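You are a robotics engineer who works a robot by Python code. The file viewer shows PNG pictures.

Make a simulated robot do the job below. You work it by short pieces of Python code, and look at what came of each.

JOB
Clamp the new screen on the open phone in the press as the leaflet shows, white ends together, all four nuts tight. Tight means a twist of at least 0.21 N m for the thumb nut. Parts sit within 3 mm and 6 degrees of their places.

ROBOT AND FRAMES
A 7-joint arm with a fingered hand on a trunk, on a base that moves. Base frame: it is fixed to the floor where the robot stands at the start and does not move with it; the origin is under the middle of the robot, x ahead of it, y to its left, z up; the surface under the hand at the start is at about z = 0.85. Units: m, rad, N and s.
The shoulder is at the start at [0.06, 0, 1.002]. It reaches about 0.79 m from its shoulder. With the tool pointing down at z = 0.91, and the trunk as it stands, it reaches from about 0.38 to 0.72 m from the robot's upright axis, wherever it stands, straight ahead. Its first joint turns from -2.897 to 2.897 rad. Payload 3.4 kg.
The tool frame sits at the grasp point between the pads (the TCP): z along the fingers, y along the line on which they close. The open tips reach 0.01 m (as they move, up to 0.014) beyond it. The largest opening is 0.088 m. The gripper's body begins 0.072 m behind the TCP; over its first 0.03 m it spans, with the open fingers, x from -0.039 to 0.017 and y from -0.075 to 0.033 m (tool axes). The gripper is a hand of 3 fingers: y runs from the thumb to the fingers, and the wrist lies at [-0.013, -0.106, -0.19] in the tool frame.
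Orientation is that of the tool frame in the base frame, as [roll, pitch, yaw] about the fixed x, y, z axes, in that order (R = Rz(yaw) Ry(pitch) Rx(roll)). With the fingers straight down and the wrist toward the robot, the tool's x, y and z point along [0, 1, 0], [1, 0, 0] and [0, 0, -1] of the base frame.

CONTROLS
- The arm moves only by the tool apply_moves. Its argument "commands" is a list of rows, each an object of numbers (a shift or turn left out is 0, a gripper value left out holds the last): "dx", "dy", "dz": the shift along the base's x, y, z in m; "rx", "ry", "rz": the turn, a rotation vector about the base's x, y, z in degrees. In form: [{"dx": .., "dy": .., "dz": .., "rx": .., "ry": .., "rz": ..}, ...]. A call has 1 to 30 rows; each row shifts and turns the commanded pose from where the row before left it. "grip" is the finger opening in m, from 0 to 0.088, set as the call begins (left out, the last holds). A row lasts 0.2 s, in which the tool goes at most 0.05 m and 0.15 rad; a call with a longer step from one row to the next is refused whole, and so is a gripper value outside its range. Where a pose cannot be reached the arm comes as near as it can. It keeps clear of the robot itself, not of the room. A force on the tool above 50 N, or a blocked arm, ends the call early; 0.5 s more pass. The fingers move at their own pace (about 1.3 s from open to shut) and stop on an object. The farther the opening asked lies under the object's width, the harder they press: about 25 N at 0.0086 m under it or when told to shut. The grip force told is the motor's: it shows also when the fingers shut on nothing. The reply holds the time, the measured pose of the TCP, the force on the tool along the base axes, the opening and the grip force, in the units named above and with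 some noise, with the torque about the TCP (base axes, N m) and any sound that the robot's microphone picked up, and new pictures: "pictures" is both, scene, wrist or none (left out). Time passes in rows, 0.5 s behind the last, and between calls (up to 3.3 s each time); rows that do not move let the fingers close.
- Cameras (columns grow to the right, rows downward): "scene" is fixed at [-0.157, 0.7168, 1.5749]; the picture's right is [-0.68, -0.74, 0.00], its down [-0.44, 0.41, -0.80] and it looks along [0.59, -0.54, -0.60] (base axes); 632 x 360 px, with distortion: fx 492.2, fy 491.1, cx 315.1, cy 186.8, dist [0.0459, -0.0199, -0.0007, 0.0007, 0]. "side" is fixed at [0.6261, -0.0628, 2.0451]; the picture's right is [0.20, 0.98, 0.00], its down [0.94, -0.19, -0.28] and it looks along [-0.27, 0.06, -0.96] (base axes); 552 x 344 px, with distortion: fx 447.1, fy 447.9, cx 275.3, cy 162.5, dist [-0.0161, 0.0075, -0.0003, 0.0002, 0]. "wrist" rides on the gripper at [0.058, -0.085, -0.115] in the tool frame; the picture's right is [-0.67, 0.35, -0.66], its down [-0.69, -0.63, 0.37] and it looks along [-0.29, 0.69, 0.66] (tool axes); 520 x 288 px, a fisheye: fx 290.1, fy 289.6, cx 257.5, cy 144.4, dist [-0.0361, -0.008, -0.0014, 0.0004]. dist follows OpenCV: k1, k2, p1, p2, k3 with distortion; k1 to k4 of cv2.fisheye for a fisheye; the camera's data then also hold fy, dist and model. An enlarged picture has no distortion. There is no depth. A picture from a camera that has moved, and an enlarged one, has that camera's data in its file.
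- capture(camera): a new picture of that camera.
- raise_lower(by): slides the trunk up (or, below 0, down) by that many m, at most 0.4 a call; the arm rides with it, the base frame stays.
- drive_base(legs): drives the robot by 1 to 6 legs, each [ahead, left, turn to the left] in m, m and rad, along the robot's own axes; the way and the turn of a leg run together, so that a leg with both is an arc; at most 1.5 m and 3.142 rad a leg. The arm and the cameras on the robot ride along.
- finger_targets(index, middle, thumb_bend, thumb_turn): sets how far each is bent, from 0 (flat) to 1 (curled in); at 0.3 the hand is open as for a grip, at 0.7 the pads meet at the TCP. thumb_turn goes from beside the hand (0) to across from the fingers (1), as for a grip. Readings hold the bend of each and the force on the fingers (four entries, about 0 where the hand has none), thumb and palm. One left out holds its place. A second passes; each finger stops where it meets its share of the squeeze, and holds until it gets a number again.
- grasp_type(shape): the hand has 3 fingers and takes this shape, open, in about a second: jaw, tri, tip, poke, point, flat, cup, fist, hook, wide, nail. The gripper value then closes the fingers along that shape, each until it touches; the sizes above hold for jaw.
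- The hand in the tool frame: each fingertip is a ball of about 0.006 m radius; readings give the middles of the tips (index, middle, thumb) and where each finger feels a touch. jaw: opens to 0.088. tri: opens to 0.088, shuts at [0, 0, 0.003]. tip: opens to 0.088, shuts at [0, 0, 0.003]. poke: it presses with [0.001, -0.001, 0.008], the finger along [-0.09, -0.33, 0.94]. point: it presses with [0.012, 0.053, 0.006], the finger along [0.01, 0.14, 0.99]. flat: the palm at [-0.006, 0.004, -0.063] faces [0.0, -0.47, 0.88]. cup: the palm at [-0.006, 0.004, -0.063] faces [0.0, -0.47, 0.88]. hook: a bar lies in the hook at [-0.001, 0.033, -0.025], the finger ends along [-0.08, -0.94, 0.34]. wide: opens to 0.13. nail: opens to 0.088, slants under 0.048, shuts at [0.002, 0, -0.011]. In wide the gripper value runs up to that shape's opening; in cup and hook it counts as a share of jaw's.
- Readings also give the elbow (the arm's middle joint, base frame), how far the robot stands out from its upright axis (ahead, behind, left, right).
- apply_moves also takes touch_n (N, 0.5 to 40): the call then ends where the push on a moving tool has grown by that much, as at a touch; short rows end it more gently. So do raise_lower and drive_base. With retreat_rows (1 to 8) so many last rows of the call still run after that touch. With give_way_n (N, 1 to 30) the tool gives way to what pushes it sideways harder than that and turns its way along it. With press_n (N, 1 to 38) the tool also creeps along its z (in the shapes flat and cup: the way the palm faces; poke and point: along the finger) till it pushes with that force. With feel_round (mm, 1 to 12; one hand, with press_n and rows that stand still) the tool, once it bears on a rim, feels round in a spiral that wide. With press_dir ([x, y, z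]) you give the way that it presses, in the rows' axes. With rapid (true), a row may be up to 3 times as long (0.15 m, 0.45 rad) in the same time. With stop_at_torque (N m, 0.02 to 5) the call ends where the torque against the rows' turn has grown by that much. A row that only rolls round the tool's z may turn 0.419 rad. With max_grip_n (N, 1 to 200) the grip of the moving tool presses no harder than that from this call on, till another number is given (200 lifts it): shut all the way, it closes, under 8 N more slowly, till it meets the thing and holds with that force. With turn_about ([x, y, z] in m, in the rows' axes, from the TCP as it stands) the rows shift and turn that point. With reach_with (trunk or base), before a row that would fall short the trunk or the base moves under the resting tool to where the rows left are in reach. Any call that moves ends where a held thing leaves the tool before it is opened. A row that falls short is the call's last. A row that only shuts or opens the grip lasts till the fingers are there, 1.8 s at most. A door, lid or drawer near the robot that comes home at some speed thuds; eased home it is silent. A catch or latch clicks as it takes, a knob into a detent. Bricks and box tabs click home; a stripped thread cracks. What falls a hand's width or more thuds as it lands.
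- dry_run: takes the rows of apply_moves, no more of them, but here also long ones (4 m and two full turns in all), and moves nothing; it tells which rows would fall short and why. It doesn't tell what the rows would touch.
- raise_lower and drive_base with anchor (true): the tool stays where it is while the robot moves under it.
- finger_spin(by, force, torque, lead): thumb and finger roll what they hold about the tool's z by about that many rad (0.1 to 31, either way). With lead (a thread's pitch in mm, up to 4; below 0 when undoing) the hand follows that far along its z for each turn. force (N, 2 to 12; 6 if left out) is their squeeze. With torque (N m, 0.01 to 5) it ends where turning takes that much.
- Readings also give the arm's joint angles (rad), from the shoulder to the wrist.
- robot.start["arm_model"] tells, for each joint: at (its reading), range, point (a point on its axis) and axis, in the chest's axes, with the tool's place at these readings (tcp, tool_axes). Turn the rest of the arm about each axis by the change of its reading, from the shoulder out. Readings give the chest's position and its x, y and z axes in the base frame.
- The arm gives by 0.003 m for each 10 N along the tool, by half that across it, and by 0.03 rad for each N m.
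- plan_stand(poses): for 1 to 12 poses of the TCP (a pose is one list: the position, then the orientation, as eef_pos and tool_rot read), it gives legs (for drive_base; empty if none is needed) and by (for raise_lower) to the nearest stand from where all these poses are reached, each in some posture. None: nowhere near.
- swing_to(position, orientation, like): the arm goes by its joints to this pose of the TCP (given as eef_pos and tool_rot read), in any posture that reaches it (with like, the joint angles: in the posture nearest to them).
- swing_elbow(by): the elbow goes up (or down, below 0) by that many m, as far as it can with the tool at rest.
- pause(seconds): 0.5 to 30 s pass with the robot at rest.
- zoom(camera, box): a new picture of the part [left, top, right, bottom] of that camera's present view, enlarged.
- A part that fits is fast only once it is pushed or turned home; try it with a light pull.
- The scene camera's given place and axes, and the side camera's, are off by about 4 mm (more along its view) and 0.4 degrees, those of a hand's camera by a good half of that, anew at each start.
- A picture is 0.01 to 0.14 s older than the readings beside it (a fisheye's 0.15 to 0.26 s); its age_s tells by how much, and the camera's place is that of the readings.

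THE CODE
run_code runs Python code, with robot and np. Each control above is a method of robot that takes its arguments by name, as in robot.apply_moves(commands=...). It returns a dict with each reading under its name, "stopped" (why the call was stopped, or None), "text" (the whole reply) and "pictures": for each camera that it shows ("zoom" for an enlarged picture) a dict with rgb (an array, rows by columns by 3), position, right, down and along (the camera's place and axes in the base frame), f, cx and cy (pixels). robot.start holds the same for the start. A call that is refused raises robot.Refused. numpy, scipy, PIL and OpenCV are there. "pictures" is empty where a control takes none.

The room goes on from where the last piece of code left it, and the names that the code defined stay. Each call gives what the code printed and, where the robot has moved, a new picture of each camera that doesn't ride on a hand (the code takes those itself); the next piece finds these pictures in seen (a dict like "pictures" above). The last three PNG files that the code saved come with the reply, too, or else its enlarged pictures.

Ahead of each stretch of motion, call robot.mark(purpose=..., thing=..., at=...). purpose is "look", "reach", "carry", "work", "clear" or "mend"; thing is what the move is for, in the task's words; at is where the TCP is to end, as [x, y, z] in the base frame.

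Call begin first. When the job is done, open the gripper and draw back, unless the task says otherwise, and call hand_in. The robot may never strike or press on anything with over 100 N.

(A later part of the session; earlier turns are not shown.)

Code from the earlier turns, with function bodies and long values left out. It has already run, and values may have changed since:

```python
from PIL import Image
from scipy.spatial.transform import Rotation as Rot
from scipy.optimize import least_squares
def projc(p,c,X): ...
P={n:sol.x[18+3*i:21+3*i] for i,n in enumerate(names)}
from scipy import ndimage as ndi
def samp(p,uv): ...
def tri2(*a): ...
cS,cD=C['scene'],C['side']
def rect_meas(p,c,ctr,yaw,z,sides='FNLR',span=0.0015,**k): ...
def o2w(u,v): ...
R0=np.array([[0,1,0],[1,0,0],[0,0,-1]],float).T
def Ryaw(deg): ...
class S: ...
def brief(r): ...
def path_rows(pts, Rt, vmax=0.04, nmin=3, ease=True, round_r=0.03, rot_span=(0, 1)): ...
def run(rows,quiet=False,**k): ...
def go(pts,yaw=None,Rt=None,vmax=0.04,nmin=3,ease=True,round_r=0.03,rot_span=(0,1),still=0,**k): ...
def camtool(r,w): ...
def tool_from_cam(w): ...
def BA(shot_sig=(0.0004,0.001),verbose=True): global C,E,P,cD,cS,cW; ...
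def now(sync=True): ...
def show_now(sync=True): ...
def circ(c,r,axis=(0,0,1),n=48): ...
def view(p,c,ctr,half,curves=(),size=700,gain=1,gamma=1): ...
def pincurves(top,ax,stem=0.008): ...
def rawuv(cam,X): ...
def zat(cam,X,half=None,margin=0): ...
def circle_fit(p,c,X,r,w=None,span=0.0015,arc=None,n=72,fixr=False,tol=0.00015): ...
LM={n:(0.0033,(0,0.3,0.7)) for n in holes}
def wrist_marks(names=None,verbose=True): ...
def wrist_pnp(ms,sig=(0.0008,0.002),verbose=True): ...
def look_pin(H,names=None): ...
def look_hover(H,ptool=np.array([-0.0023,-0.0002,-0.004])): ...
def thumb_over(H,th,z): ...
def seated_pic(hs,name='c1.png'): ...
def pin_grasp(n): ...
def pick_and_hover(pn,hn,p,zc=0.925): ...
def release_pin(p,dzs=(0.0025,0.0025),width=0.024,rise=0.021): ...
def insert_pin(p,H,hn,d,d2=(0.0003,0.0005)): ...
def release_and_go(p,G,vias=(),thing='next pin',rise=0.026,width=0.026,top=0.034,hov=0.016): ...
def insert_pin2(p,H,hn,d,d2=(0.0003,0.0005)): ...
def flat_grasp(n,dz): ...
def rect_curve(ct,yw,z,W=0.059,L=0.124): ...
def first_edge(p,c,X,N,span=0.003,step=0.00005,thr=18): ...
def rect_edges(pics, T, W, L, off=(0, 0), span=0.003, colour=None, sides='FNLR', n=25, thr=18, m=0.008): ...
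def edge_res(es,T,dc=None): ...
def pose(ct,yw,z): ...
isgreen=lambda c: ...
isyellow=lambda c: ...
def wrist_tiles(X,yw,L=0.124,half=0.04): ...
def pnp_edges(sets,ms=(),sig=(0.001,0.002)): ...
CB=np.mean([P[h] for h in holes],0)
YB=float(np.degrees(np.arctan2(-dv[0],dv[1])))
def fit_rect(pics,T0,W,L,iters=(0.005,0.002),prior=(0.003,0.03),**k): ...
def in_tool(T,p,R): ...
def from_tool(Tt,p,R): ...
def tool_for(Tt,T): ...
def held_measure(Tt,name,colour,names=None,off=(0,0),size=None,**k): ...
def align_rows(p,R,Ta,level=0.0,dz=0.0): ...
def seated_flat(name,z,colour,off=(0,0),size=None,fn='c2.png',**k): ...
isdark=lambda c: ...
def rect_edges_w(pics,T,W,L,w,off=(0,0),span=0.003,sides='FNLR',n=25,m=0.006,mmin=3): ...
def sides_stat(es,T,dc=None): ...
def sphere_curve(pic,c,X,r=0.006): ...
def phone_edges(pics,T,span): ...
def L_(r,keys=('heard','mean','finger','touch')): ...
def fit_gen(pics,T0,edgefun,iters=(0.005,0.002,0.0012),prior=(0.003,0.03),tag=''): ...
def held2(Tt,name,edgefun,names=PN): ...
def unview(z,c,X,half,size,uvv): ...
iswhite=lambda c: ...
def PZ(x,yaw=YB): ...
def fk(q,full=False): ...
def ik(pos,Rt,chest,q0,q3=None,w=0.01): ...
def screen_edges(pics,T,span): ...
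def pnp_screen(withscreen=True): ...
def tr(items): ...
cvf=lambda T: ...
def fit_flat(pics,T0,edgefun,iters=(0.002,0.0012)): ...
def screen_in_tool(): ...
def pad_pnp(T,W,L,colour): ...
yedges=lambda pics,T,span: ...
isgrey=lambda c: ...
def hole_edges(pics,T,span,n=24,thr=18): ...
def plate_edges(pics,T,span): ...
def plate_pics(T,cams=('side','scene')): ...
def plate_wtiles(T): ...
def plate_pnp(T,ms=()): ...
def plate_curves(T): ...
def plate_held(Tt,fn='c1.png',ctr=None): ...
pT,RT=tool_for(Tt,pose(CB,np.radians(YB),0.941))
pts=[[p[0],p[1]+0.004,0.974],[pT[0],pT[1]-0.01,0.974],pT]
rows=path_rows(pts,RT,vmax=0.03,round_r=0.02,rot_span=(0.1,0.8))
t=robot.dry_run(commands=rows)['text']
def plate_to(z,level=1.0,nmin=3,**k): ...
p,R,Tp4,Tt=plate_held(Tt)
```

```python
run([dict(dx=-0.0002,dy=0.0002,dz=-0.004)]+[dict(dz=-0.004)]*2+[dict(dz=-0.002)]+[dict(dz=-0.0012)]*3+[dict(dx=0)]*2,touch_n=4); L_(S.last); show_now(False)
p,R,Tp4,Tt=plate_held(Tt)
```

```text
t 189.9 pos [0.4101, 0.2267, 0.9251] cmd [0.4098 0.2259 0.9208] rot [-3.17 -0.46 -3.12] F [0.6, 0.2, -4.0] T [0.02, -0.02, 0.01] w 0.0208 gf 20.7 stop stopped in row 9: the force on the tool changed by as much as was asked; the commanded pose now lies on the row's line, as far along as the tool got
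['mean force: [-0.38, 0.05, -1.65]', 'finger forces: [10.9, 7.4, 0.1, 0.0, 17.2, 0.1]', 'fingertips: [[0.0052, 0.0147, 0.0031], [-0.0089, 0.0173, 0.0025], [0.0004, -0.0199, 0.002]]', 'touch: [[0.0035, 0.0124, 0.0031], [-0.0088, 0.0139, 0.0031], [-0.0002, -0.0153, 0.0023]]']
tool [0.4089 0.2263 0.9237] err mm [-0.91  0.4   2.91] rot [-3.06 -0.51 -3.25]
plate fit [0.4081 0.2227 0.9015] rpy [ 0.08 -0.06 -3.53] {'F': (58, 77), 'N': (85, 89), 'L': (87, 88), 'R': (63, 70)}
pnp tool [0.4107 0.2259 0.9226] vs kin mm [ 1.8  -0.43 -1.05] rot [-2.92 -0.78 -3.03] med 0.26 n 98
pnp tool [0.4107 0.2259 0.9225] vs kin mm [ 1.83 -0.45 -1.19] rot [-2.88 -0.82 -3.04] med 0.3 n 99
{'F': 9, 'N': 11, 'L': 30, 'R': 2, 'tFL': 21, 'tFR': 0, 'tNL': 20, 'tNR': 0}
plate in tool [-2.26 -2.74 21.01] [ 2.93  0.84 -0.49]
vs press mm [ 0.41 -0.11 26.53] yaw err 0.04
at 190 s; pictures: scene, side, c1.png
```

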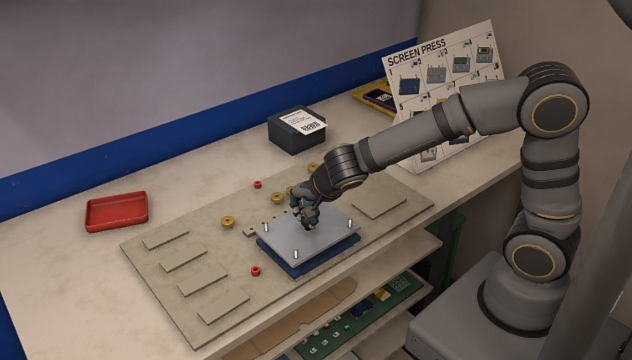

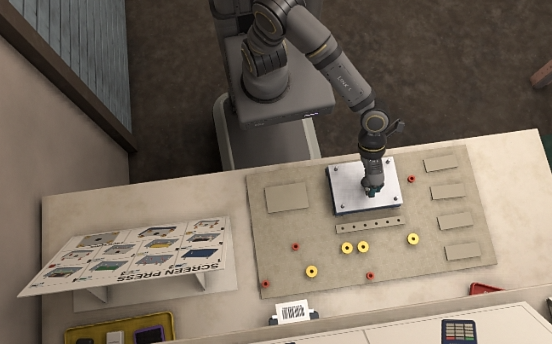

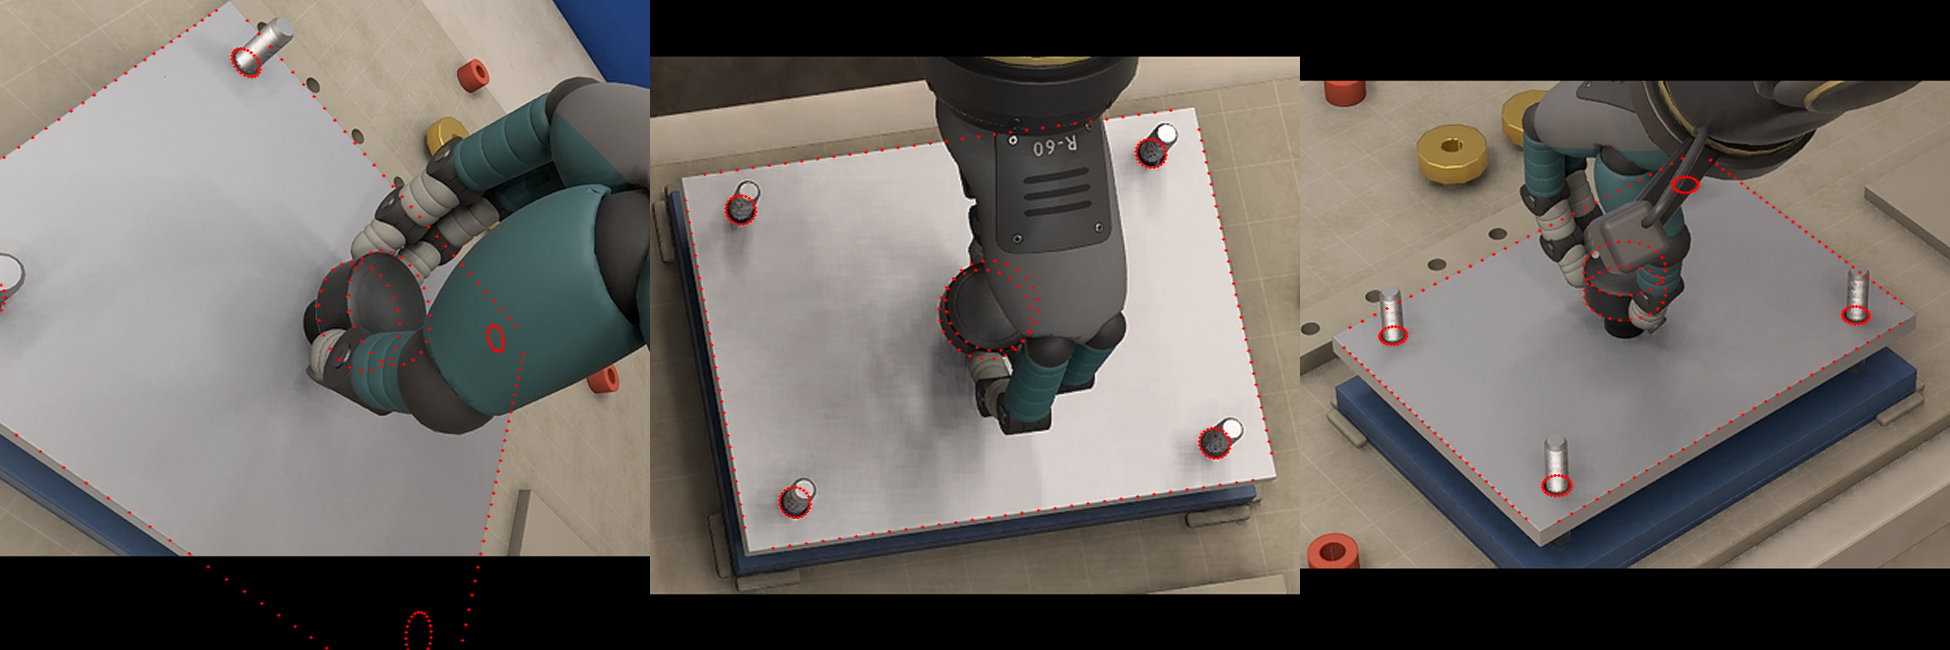

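```python
robot.mark(purpose='clear',thing='grey plate',at=[0.41,0.226,0.955])
run([dict(dx=0)]*2,grip=0.042); L_(S.last); show_now()
Tp=fit_gen(plate_pics(Tp4),Tp4,plate_edges,tag='plate'); print(((Tp[1]-CB)*1000).round(2))
print(LM)
ims=[];ims2=[]
for n in ['r1','r2','r3','r4','n1','n2','n3','n4']:
    a=zat('side',P[n]); b=zat('scene',P[n])
    r0=0.0046 if n[0]=='r' else 0.004
    Xa,ra,qa=circle_fit(a,cD,P[n],r0); Xb,rb,qb=circle_fit(b,cS,P[n],r0)
    print(n,P[n],((Xa-P[n])*1000).round(2),round(ra*1000,2),round(qa,2),((Xb-P[n])*1000).round(2),round(rb*1000,2),round(qb,2))
    if n[0]=='n':
        ims.append(view(a,cD,P[n],0.025,[],size=450)); ims2.append(view(b,cS,P[n]-[0,0,0.005],0.025,[],size=450,gamma=0.7))
Image.fromarray(np.vstack([np.hstack(ims),np.hstack(ims2)])).save('c1.png')
print([(k,P[k]) for k in ['p1','p2','p3','p4','p5','p6']])
```

```text
t 191.5 pos [0.4092, 0.2253, 0.9237] cmd [0.4098 0.2259 0.9208] rot [-3.17 -0.46 -3.12] F [-0.4, 0.0, -0.5] T [0.03, -0.05, 0.01] w 0.0412 gf 0.1 stop None
['mean force: [-0.12, 0.15, -0.47]', 'finger forces: [0.0, 0.0, 0.0, 0.1, 0.1, 0.0]', 'fingertips: [[0.0047, 0.0272, 0.0026], [-0.0101, 0.0266, 0.0045], [-0.0003, -0.0286, 0.0028]]']
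tool [0.4102 0.2271 0.9234] err mm [0.37 1.23 2.62] rot [-3.09 -0.57 -3.2 ]
plate fit [0.4081 0.2225 0.9013] rpy [ 0.06 -0.04 -3.7 ] {'F': (53, 77), 'N': (88, 89), 'L': (86, 87), 'R': (63, 69)}
[ 0.42 -0.26 26.29]
{'sFL': (0.003, None), 'sFR': (0.003, None), 'sNL': (0.003, None), 'sNR': (0.003, None), 'r1': (0.0046, (1, 0, 0)), 'r2': (0.0046, (1, 0, 0)), 'r3': (0.0046, (1, 0, 0)), 'r4': (0.0046, (1, 0, 0)), 'qhFR': (0.0043, None), 'qhR': (0.0043, None), 'qhNR': (0.0043, None), 'qhNL': (0.0043, None), 'qhFL': (0.0043, None), 'qhL': (0.0043, None)}
r1 [0.4133 0.357  0.8735] [0.11 0.32 0.  ] 4.58 1.0 [-0.13  0.28  0.  ] 4.55 1.0
r2 [0.6373 0.1821 0.8735] [-0.06  0.05  0.  ] 4.59 1.0 [-0.2   0.02  0.  ] 4.52 0.97
r3 [0.5267 0.011  0.8735] [ 0.29 -0.11  0.  ] 4.59 1.0 [ 0.54 -0.62  0.  ] 5.24 0.19
r4 [ 0.6029 -0.0838  0.8735] [ 0.29 -0.14  0.  ] 4.59 1.0 [-0.43  1.49  0.  ] 5.31 0.33
n1 [0.5696 0.3145 0.8757] [-0.    0.25  0.  ] 4.64 0.75 [-0.37  0.33  0.  ] 4.3 0.71
n2 [0.5632 0.1816 0.8757] [-0.02  0.07  0.  ] 4.6 0.74 [-0.47  0.2   0.  ] 4.33 0.67
n3 [0.5576 0.14   0.8757] [-0.14  0.12  0.  ] 4.63 0.71 [0.13 1.05 0.  ] 3.75 0.33
n4 [0.5963 0.0373 0.8757] [0.13 0.05 0.  ] 4.61 0.71 [-0.3  0.2  0. ] 4.33 0.67
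[('p1', array([0.5149, 0.2911, 0.888 ])), ('p2', array([0.5131, 0.2613, 0.888 ])), ('p3', array([0.5114, 0.2315, 0.888 ])), ('p4', array([0.5095, 0.2016, 0.888 ])), ('p5', array([0.5078, 0.1717, 0.888 ])), ('p6', array([0.5058, 0.1416, 0.888 ]))]
at 192 s; pictures: scene, side, c1.png
```

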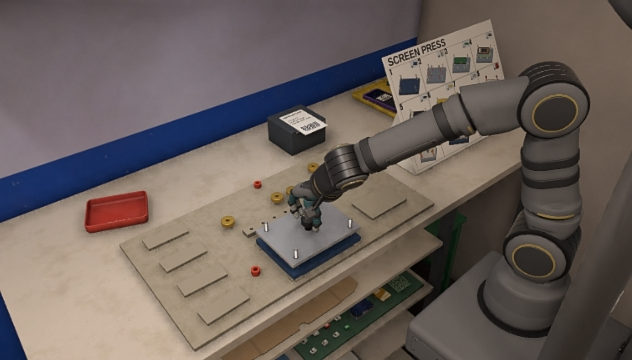

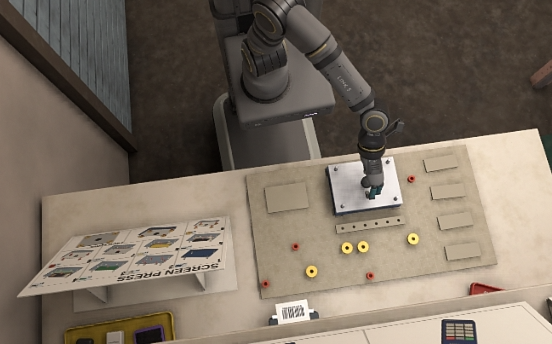

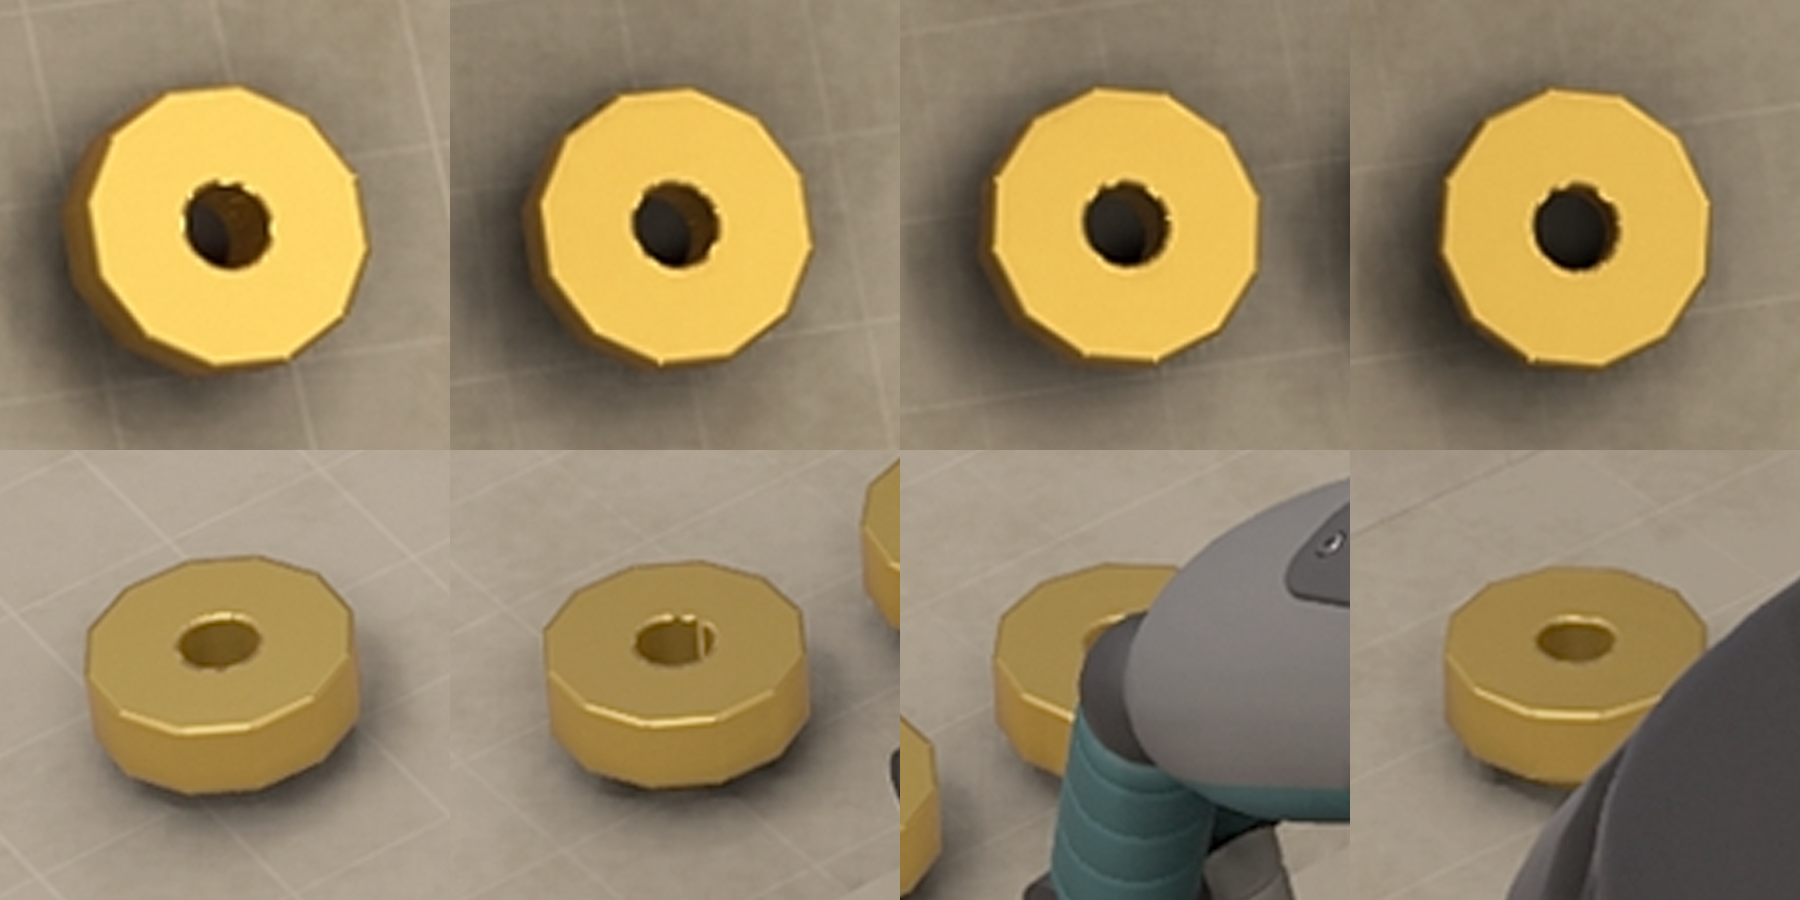

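```python
for i in range(1,7):
    X=np.array([P['p%d'%i][0],P['p%d'%i][1],0.872]); a=zat('side',X)
    Xa,ra,qa=circle_fit(a,cD,X,0.004); print(i,((Xa-X)*1000).round(2),round(ra*1000,2),round(qa,2))
    P['k%d'%i]=Xa; LM['k%d'%i]=(round(ra,4),None)
for n in ['n1','n2','n3','n4']: LM[n]=(0.0045,None)
P['r1']=P['r1']+[0,0.0003,0]
YW=-3.5
def tool_at(X,yaw,off): # tool position that puts X at off (tool frame)
    return np.array(X)-Ryaw(yaw)@np.array(off)
def reach(pts,yaw,purpose,thing,at=None,vmax=0.04,still=1,rot_span=(0.1,0.85),round_r=0.025,**k):
    rows=path_rows(pts,Ryaw(yaw) if np.ndim(yaw)==0 else yaw,vmax=vmax,round_r=round_r,rot_span=rot_span)
    t=robot.dry_run(commands=rows)['text']
    if 'every row' not in t: print(t); raise RuntimeError('out of reach')
    if purpose: robot.mark(purpose=purpose,thing=thing,at=[float(v) for v in (pts[-1] if at is None else at)])
    r=run(rows+[dict(dx=0)]*still,**k); show_now(False); return r
def locate(skip=(),plate=True,names=None):
    ms=wrist_marks([n for n in (names or LM) if n not in skip and not n.startswith('q')],False)
    print([m[0] for m in ms])
    if plate: return plate_pnp(Tp,ms)
    return wrist_pnp(ms,sig=(0.0012,0.002))
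OS=np.array([-0.0025,-0.002,-0.002])
tg=tool_at(P['r1'],YW,OS+[0,0,0.003]); print(tg)
reach([[S.p[0],S.p[1],0.957],[tg[0],tg[1],0.957],tg],YW,'reach','red spacer')
p,R,cw=locate()
print('spacer in tool',(R.T@(P['r1']-p)*1000).round(2))
def shot(X,cw,cv=(),half=0.03,fn='c1.png'):
    Image.fromarray(np.hstack([view(zat('wrist',X,half=half),cw,X,half,cv,size=650,gamma=0.8),view(zat('side',X),cD,X,max(half,0.035),cv,size=650),view(zat('scene',X),cS,X,max(half,0.035),cv,size=650,gamma=0.8)])).save(fn)
def ring(X,r,n=24,Rr=np.eye(3),col=(0,255,0)):
    a=np.linspace(0,2*np.pi,n,endpoint=False); return (np.array(X)+r*np.stack([np.cos(a),np.sin(a),0*a],1)@Rr.T,col)
shot(P['r1'],cw,[ring(P['r1'],0.009),ring(P['r1'],0.0046),ring(P['r1']-[0,0,0.012],0.009)])
```

```text
1 [0.45 0.07 0.  ] 3.72 1.0
2 [ 0.25 -0.22  0.  ] 3.71 1.0
3 [ 0.11 -0.2   0.  ] 3.72 1.0
4 [ 0.17 -0.29  0.  ] 3.7 1.0
5 [ 0.16 -0.38  0.  ] 3.71 1.0
6 [ 0.24 -0.3   0.  ] 3.71 1.0
[0.4155 0.3597 0.8745]
t 193.8 pos [0.4167, 0.3593, 0.873] cmd [0.4155 0.3597 0.8745] rot [-0.23 -0.08 -3.43] F [0.1, 0.2, -0.6] T [-0.03, 0.0, 0.01] w 0.0413 gf 0.0 stop None
tool [0.4159 0.3588 0.8745] err mm [ 0.43 -0.81  0.05] rot [-0.26 -0.05 -3.47]
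['r1']
pnp tool [0.4173 0.3579 0.873 ] vs kin mm [ 1.46 -0.91 -1.59] rot [-0.25 -0.05 -3.47] med 0.03 n 9
pnp tool [0.4169 0.3583 0.8736] vs kin mm [ 1.02 -0.53 -0.95] rot [-0.25 -0.05 -3.47] med 0.03 n 9
{'F': 0, 'N': 0, 'L': 1, 'R': 0, 'tFL': 0, 'tFR': 0, 'tNL': 0, 'tNR': 0}
spacer in tool [-1.25 -3.53  0.11]
at 194 s; pictures: scene, side, c1.png
```

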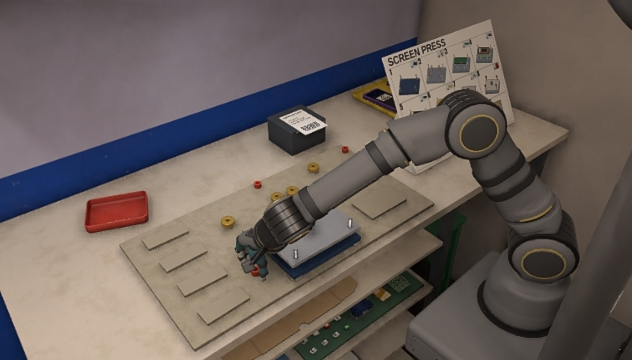

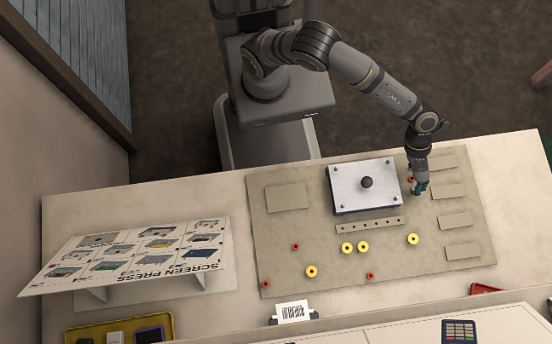

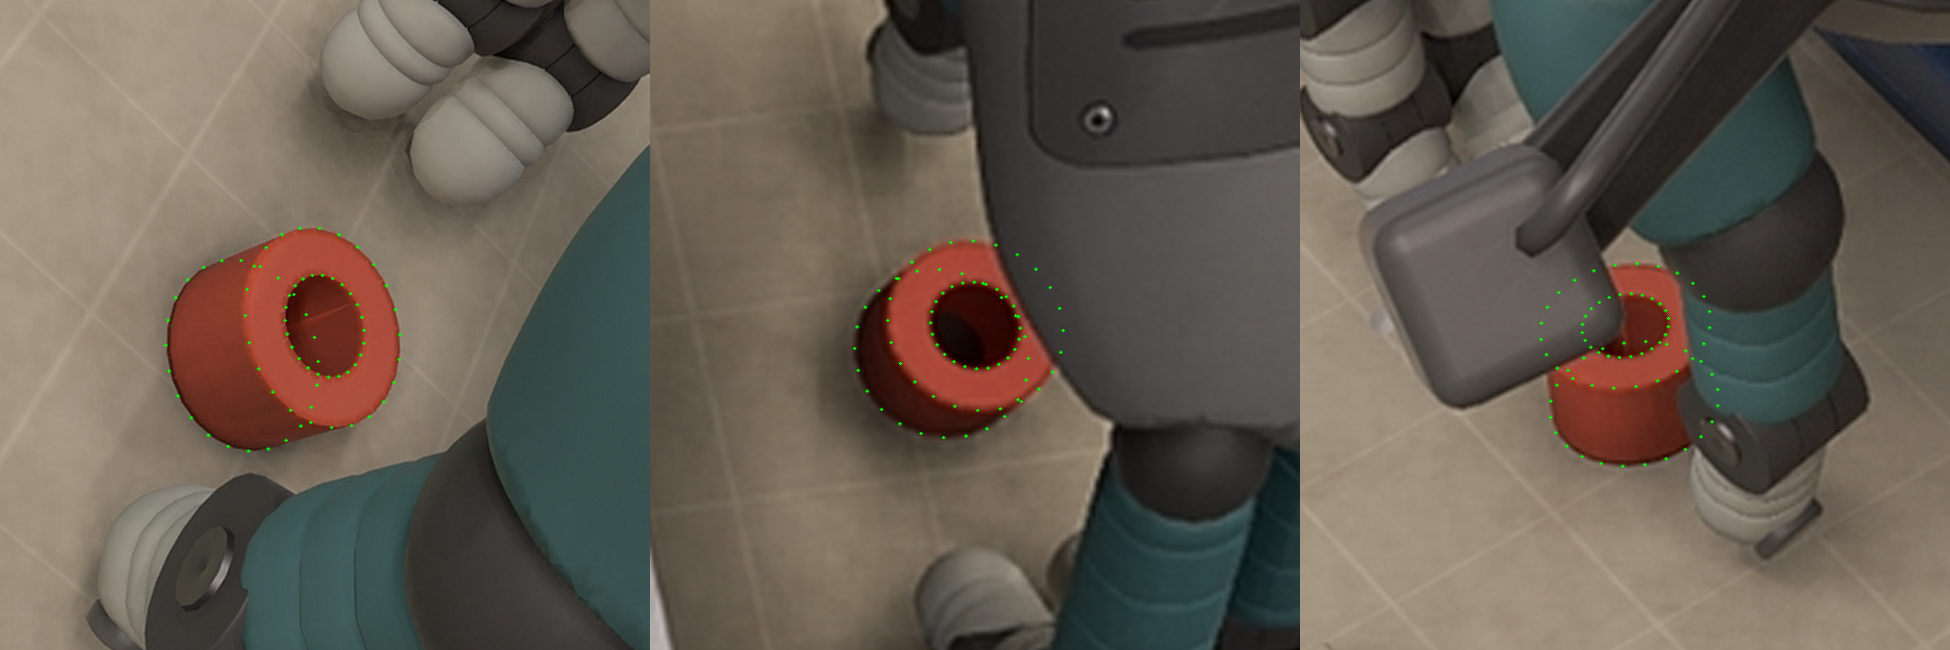

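```python
run([dict(dx=-0.0006,dy=0.0004,dz=-0.0012),dict(dx=-0.0005,dy=0.0003,dz=-0.001)]+[dict(dx=0)]*3,grip=0.0,max_grip_n=5); L_(S.last); show_now(False)
p,R,cw=locate(plate=False)
print('spacer in tool',(R.T@(P['r1']-p)*1000).round(2))
a=zat('side',P['r1']); print(circle_fit(a,cD,P['r1'],0.0046))
shot(P['r1'],cw,[ring(P['r1'],0.009),ring(P['r1'],0.0046),ring(P['r1']-[0,0,0.012],0.009)])
```

```text
t 195.4 pos [0.4158, 0.3612, 0.8728] cmd [0.4144 0.3604 0.8723] rot [-0.23 -0.08 -3.43] F [0.4, 0.2, 0.9] T [-0.01, 0.01, 0.0] w 0.01 gf 5.2 stop None
['mean force: [-0.05, 0.01, 0.09]', 'finger forces: [0.9, 0.5, 0.0, 0.1, 1.2, 0.1]', 'fingertips: [[0.0049, 0.0083, 0.0044], [-0.0102, 0.0083, 0.0042], [-0.0003, -0.016, 0.0036]]', 'touch: [[0.0025, 0.0022, 0.0041], [-0.0075, 0.0035, 0.004], [-0.0025, -0.0107, 0.0025]]']
tool [0.4135 0.3598 0.8719] err mm [-0.83 -0.5  -0.38] rot [-0.19 -0.07 -3.48]
[]
pnp n 0 tool [0.4135 0.3598 0.8719] vs kin mm [0. 0. 0.] rot [-0.19 -0.07 -3.48] rms 0.0
spacer in tool [-2.58 -0.06 -1.57]
(array([0.4111, 0.3575, 0.8735]), np.float64(0.004585992291475935), np.float64(0.9583333333333334))
at 195 s; pictures: scene, side, c1.png
```

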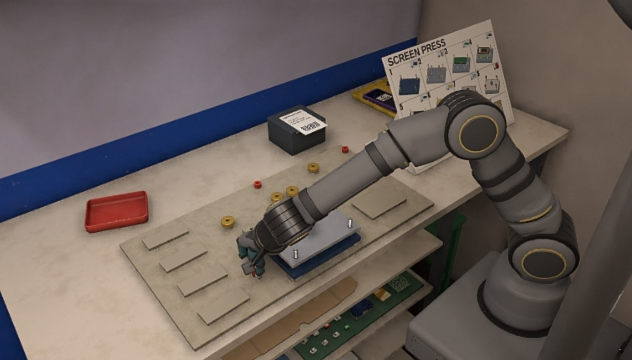

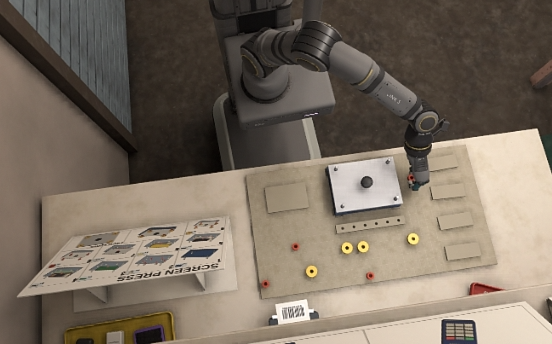

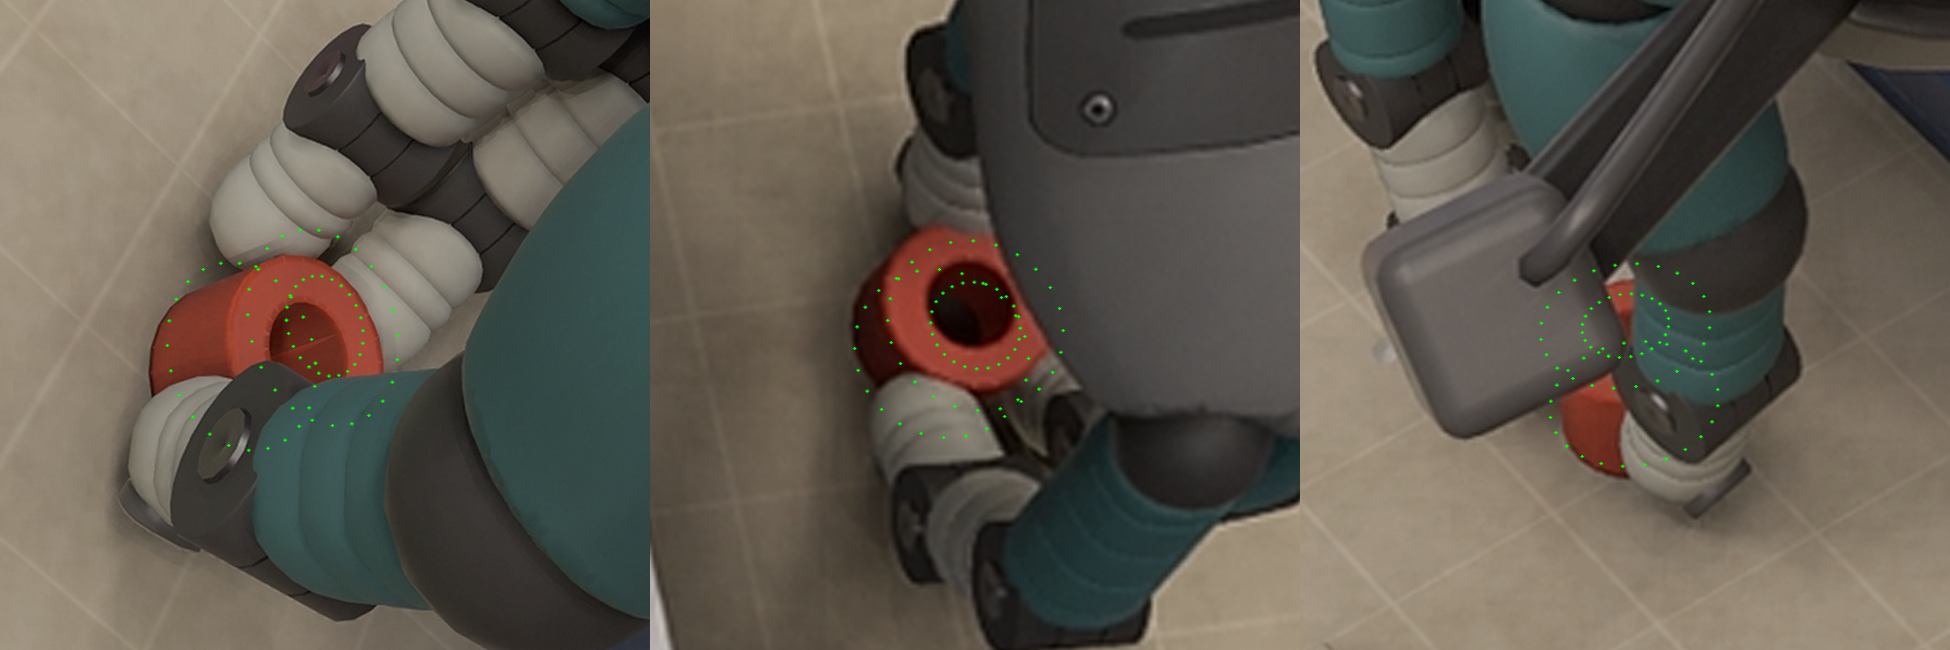

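```python
SP=dict(ro=0.009,ri=0.0046,h=0.012,n=0,sil=(1,-1,0),lum=(1,0,0),cmin=28)
def contours(M,T,o):
    Rr,t=T; ol=Rr.T@(np.array(o)-t); out=[]; ez=np.array([0,0,1.])
    a=np.linspace(0,2*np.pi,36,endpoint=False); rad=np.stack([np.cos(a),np.sin(a),0*a],1); tan=np.cross(ez,rad)
    for r_,t_ in zip(rad,tan): out.append((M['ri']*r_,t_,-r_,'in'))
    if M['n']==0:
        rim=[(M['ro']*r_,t_,r_) for r_,t_ in zip(rad,tan)]
    else:
        b=np.arange(M['n'])*2*np.pi/M['n']; rim=[]
        for b_ in b:
            r_=np.array([np.cos(b_),np.sin(b_),0]); t_=np.cross(ez,r_)
            rim+=[(M['ro']*r_+s*t_,t_,r_) for s in(-0.0024,0,0.0024)]
    for X,t_,r_ in rim:
        v=ol-X; c=r_@v/np.linalg.norm(v[:2])
        if c>0.15: out.append((X,t_,r_,'rim')); out.append((X-M['h']*ez,t_,r_,'sil'))
        elif c<-0.1: out.append((X,t_,r_,'sil'))
    if M['n']==0:
        b=np.arctan2(ol[1],ol[0]); d=np.arccos(M['ro']/np.linalg.norm(ol[:2]))
        if np.linalg.norm(ol[:2])/ol[2]>0.25:
            for s in(1,-1):
                r_=np.array([np.cos(b+s*d),np.sin(b+s*d),0])
                for zz in np.linspace(0.1,0.9,7): out.append((M['ro']*r_-zz*M['h']*ez,ez,r_,'sil'))
    return out
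def obj_edges(pics,M,T,span):
    Rr,t=T; out=[]
    for p_,c in pics:
        cs=contours(M,T,p_['position']); Xl=np.array([q[0] for q in cs]); Tl=np.array([q[1] for q in cs]); Nl=np.array([q[2] for q in cs])
        X=Xl@Rr.T+t; u=projc(p_,c,X); tu=projc(p_,c,X+1e-4*Tl@Rr.T)-u; nu=projc(p_,c,X+1e-4*Nl@Rr.T)-u
        n=np.stack([-tu[:,1],tu[:,0]],1); n/=np.linalg.norm(n,axis=1)[:,None]; n*=np.sign((n*nu).sum(1))[:,None]
        k=p_['f']/((t-p_['position'])@p_['along'])
        ts=np.arange(-span-0.0005,span+0.0005,0.00005)
        col=samp(p_,u[:,None,:]+ts[None,:,None]*k*n[:,None,:]).astype(float)
        g=ndi.gaussian_filter1d(col,2.5,axis=1,order=1)
        for i,q in enumerate(cs):
            m=-g[i]@np.array(M['sil'] if q[3]=='sil' else M['lum'],float)
            j=10+m[10:-10].argmax(); cin=col[i,j-8]@np.array(M['sil'],float); cout=col[i,j+8]@np.array(M['sil'],float)
            if m[j]<0.8 or cin<M['cmin'] or j in(10,len(ts)-11): continue
            if q[3]=='sil' and cout>0.65*cin: continue
            out.append((p_,c,u[i]+ts[j]*k*n[i],Xl[i],n[i]/k,q[3]))
    return out
def obj_res(es,T):
    r=np.zeros(len(es)); ids=np.array([id(e[0]) for e in es])
    for d in set(ids):
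        ii=np.where(ids==d)[0]; p_,c=es[ii[0]][:2]
        u=projc(p_,c,np.array([es[i][3] for i in ii])@T[0].T+T[1])
        r[ii]=((np.array([es[i][2] for i in ii])-u)*np.array([es[i][4] for i in ii])).sum(1)
    return r
def fit_obj(pics,M,T0,iters=(0.0025,0.0012,0.0007),prior=(0.002,0.002,0.002,0.08,0.08,0.2),tag='',Tpr=None):
    T=T0; Tpr=Tpr or T0
    for span in iters:
        es=obj_edges(pics,M,T,span)
        mk=lambda x:(Rot.from_rotvec(x[3:]).as_matrix()@Tpr[0],Tpr[1]+x[:3])
        f=lambda x:np.r_[obj_res(es,mk(x))/0.00015,x/np.array(prior)]
        x0=np.r_[T[1]-Tpr[1],Rot.from_matrix(T[0]@Tpr[0].T).as_rotvec()]
        xs=[0.001]*3+[0.05]*3
        s=least_squares(f,x0,x_scale=xs,loss='soft_l1'); s=least_squares(f,s.x,x_scale=xs,loss='cauchy'); T=mk(s.x)
    rr=obj_res(es,T)
    print(tag,'top',T[1],'tilt',np.degrees([-T[0][1,2],T[0][0,2]]).round(1),'inl',[(int(sum(abs(x)<0.00025 for x,e in zip(rr,es) if e[0] is p_)),sum(e[0] is p_ for e in es)) for p_,c in pics])
    return T
def obj_shot(pics,M,T,half=0.025,fn='c1.png',extra=()):
    ims=[]
    for p_,c in pics:
        X=np.array([q[0] for q in contours(M,T,p_['position'])])@T[0].T+T[1]
        ims.append(view(p_,c,T[1]-[0,0,0.007],half,[(X,(0,255,0))]+list(extra),size=650,gamma=0.8))
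    Image.fromarray(np.hstack(ims)).save(fn)
X0=np.array([0.4111,0.3575,0.8735])
pics=[(zat('wrist',X0,half=0.03),cW),(zat('side',X0),cD),(zat('scene',X0),cS)]
T1=fit_obj(pics[1:],SP,(np.eye(3),X0),prior=(0.002,0.002,0.0003,0.05,0.05,0.1),tag='fixed')
T2=fit_obj(pics[:1],SP,(np.eye(3),X0),prior=(0.002,0.002,0.001,0.08,0.08,0.1),tag='wrist')
Tt=in_tool(T2,S.tp,S.tR); print(Tt[1]*1000)
obj_shot(pics,SP,T2)
```

```text
fixed top [0.4111 0.3576 0.8732] tilt [-1.9 -0.2] inl [(61, 68), (17, 18)]
wrist top [0.4106 0.3572 0.8724] tilt [-1.2 -1. ] inl [(54, 54)]
[-2.808  -2.7843 -0.483 ]
at 195 s; pictures: c1.png
```

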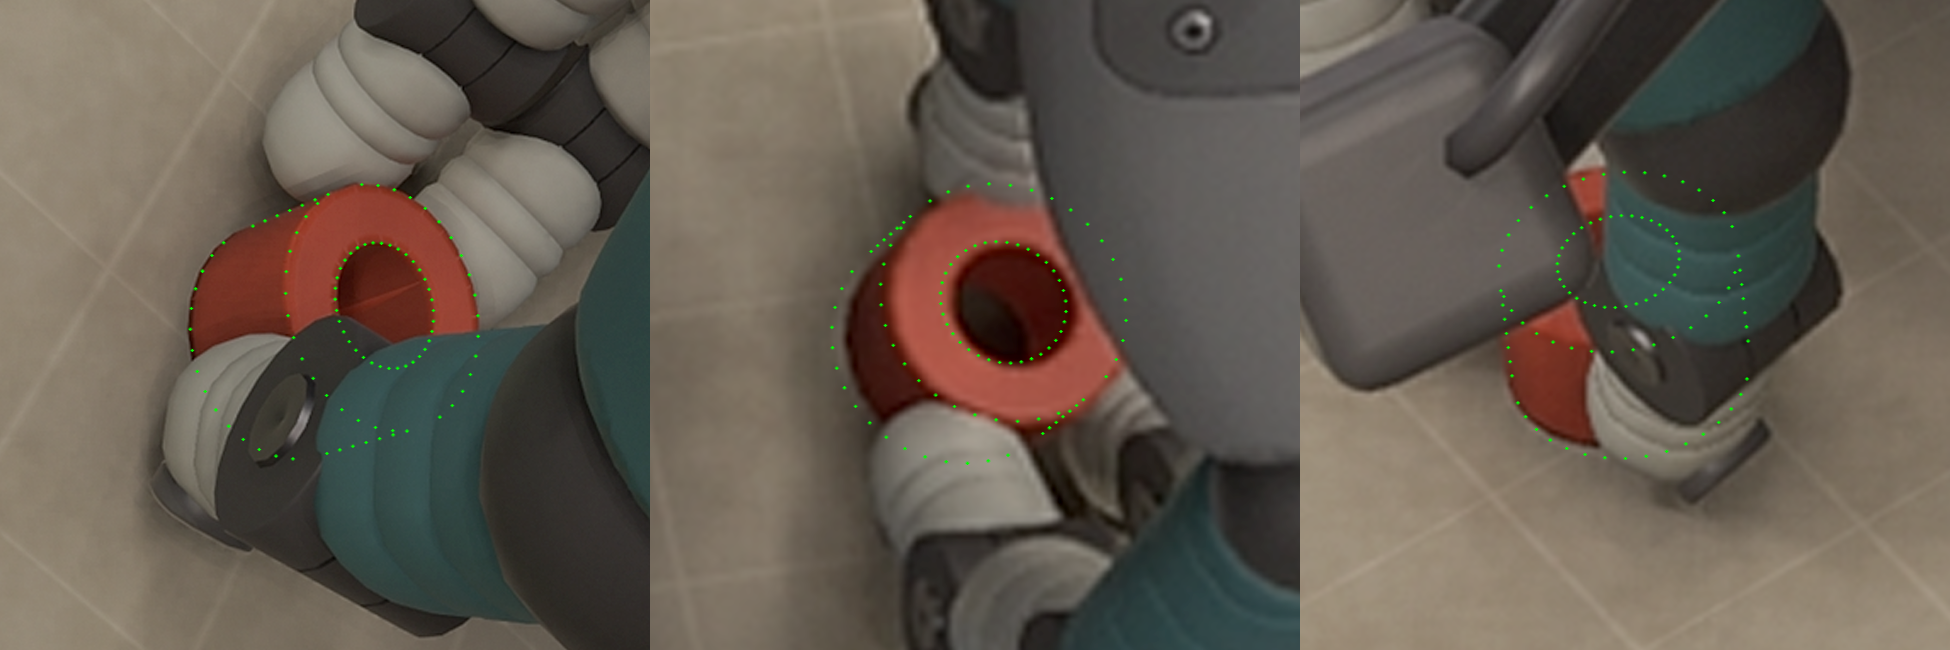

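```python
def over(stud,Tt,gap,h,yaw): 
    return np.array(P[stud])+[0,0,h+gap]-Ryaw(yaw)@Tt[1]
def held_round(M,Tt,stud,skip=(),zprior=0.0008,fixed=True,fn='c1.png'):
    p,R,cw=locate(skip=skip)
    T0=from_tool(Tt,p,R); X0=T0[1]
    pics=[(zat('wrist',X0-[0,0,0.007],half=0.03),cw),(zat('side',X0),cD),(zat('scene',X0),cS)]
    Tw=fit_obj(pics[:1],M,T0,prior=(0.0012,0.0012,zprior,0.08,0.08,0.1),tag='wrist')
    Tj=fit_obj(pics,M,Tw,iters=(0.0015,0.0009,0.0007),prior=(0.002,0.002,0.0015,0.08,0.08,0.1),tag='joint') if fixed else Tw
    for T in(Tw,Tj):
        B=T[1]-T[0][:,2]*M.get('hb',M['h']); print('bottom vs stud top mm',((B-P[stud])*1000).round(2),'in tool',(in_tool(T,p,R)[1]*1000).round(2))
    obj_shot(pics,M,Tj,half=0.03,fn=fn,extra=[ring(P[stud],0.003,12,col=(0,0,255)),ring([P[stud][0],P[stud][1],0.9015],0.004,12,col=(0,0,255))])
    return p,R,Tw,Tj
used=['r1']
tg=over('sNL',Tt,0.004,0.012,YW)
reach([[S.p[0],S.p[1],0.953],[tg[0],tg[1]+0.004,0.953],tg],YW,'carry','red spacer',at=tg-[0,0,0.026],vmax=0.035,round_r=0.02,still=2); L_(S.last)
p,R,Tw,Tj=held_round(SP,Tt,'sNL',skip=used)
```

```text
t 197.4 pos [0.3639, 0.2967, 0.9379] cmd [0.365  0.2984 0.939 ] rot [-0.29 -0.08 -3.25] F [0.4, 1.1, -0.2] T [0.0, 0.02, 0.03] w 0.0065 gf 5.2 stop None
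tool [0.3645 0.2972 0.9389] err mm [-0.55 -1.2  -0.03] rot [-0.22 -0.07 -3.44]
['mean force: [-0.06, -0.15, 0.03]', 'finger forces: [2.3, 4.1, 0.1, 0.1, 6.0, 0.0]', 'fingertips: [[0.0056, 0.0079, 0.003], [-0.0086, 0.0091, 0.0042], [-0.0009, -0.0139, 0.0032]]', 'touch: [[0.0037, 0.0039, 0.0037], [-0.0078, 0.0039, 0.0039], [-0.0023, -0.01, 0.0026]]']
['sFL', 'n1']
pnp tool [0.3649 0.2959 0.9375] vs kin mm [ 0.44 -1.28 -1.46] rot [ 0.08 -0.32 -3.24] med 0.33 n 121
pnp tool [0.3648 0.296  0.9378] vs kin mm [ 0.39 -1.17 -1.1 ] rot [ 0.15 -0.17 -3.33] med 0.3 n 117
{'F': 4, 'N': 11, 'L': 24, 'R': 27, 'tFL': 21, 'tFR': 0, 'tNL': 20, 'tNR': 0}
wrist top [0.3616 0.2928 0.9385] tilt [1.6 0.2] inl [(47, 49)]
joint top [0.3608 0.2934 0.9395] tilt [ 1.2 -0.6] inl [(44, 47), (43, 60), (24, 34)]
bottom vs stud top mm [-0.51 -2.6   3.02] in tool [-3.37 -3.05 -0.64]
bottom vs stud top mm [-1.14 -2.03  4.03] in tool [-2.76 -3.88 -1.66]
at 197 s; pictures: scene, side, c1.png
```

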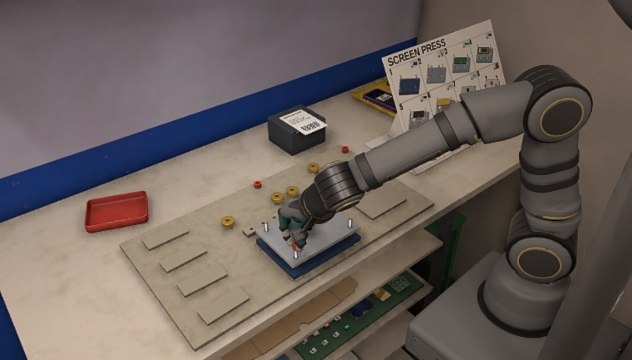

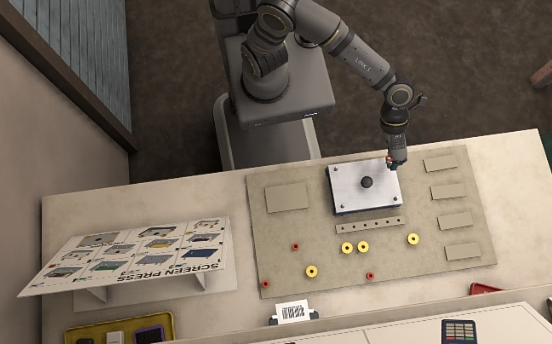

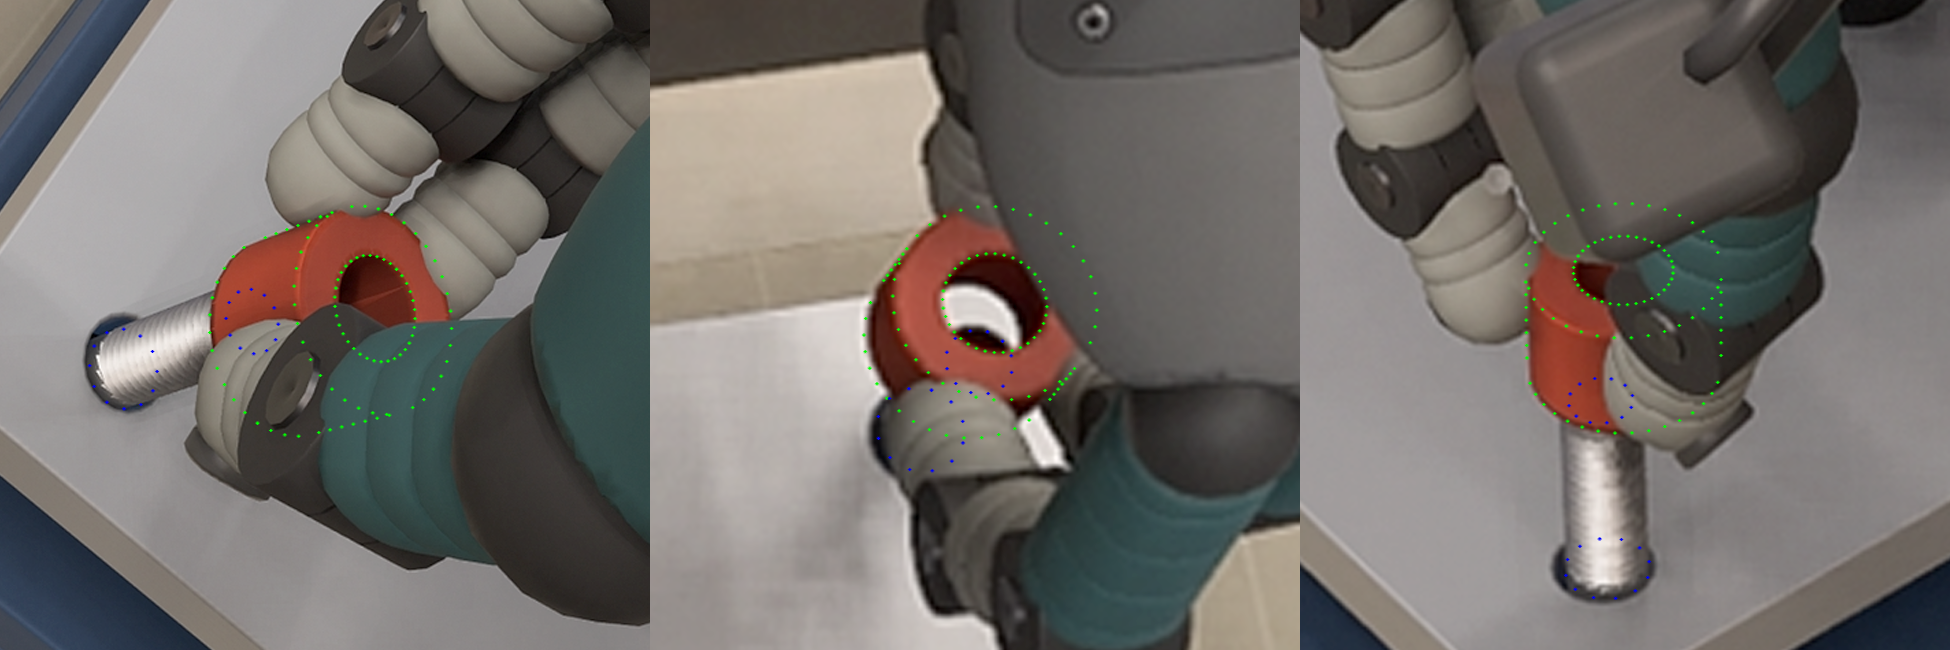

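```python
def centre(M,T,stud,gap,**k):
    B=T[1]-T[0][:,2]*M.get('hb',M['h']); d=P[stud]+[0,0,gap]-B
    return go(S.p+d,nmin=2,ease=False,still=2,**k)
Tt=in_tool(Tj,p,R)
centre(SP,Tj,'sNL',0.0015); show_now(False)
p,R,Tw,Tj=held_round(SP,Tt,'sNL',skip=used)
```

```text
t 198.3 pos [0.3661, 0.2996, 0.9364] cmd [0.3662 0.3004 0.9364] rot [-0.23 -0.08 -3.43] F [-0.4, -0.2, 0.7] T [0.01, -0.02, -0.02] w 0.0065 gf 5.2 stop None
tool [0.3652 0.3008 0.9364] err mm [-0.91  0.4  -0.03] rot [-0.22 -0.05 -3.42]
['sFL', 'n1']
pnp tool [0.3664 0.2991 0.9349] vs kin mm [ 1.2  -1.69 -1.55] rot [-0.01 -0.23 -3.29] med 0.25 n 96
pnp tool [0.3665 0.2991 0.9348] vs kin mm [ 1.21 -1.71 -1.6 ] rot [-0.02 -0.22 -3.29] med 0.27 n 96
{'F': 2, 'N': 10, 'L': 24, 'R': 12, 'tFL': 19, 'tFR': 0, 'tNL': 19, 'tNR': 0}
wrist top [0.3628 0.2962 0.936 ] tilt [1.2 0.3] inl [(44, 47)]
joint top [0.3622 0.2968 0.9371] tilt [2.4 0.7] inl [(40, 46), (45, 61), (25, 31)]
bottom vs stud top mm [0.67 0.69 0.59] in tool [-3.12 -3.49 -1.24]
bottom vs stud top mm [0.01 1.6  1.7 ] in tool [-2.48 -4.1  -2.34]
at 198 s; pictures: scene, side, c1.png
```

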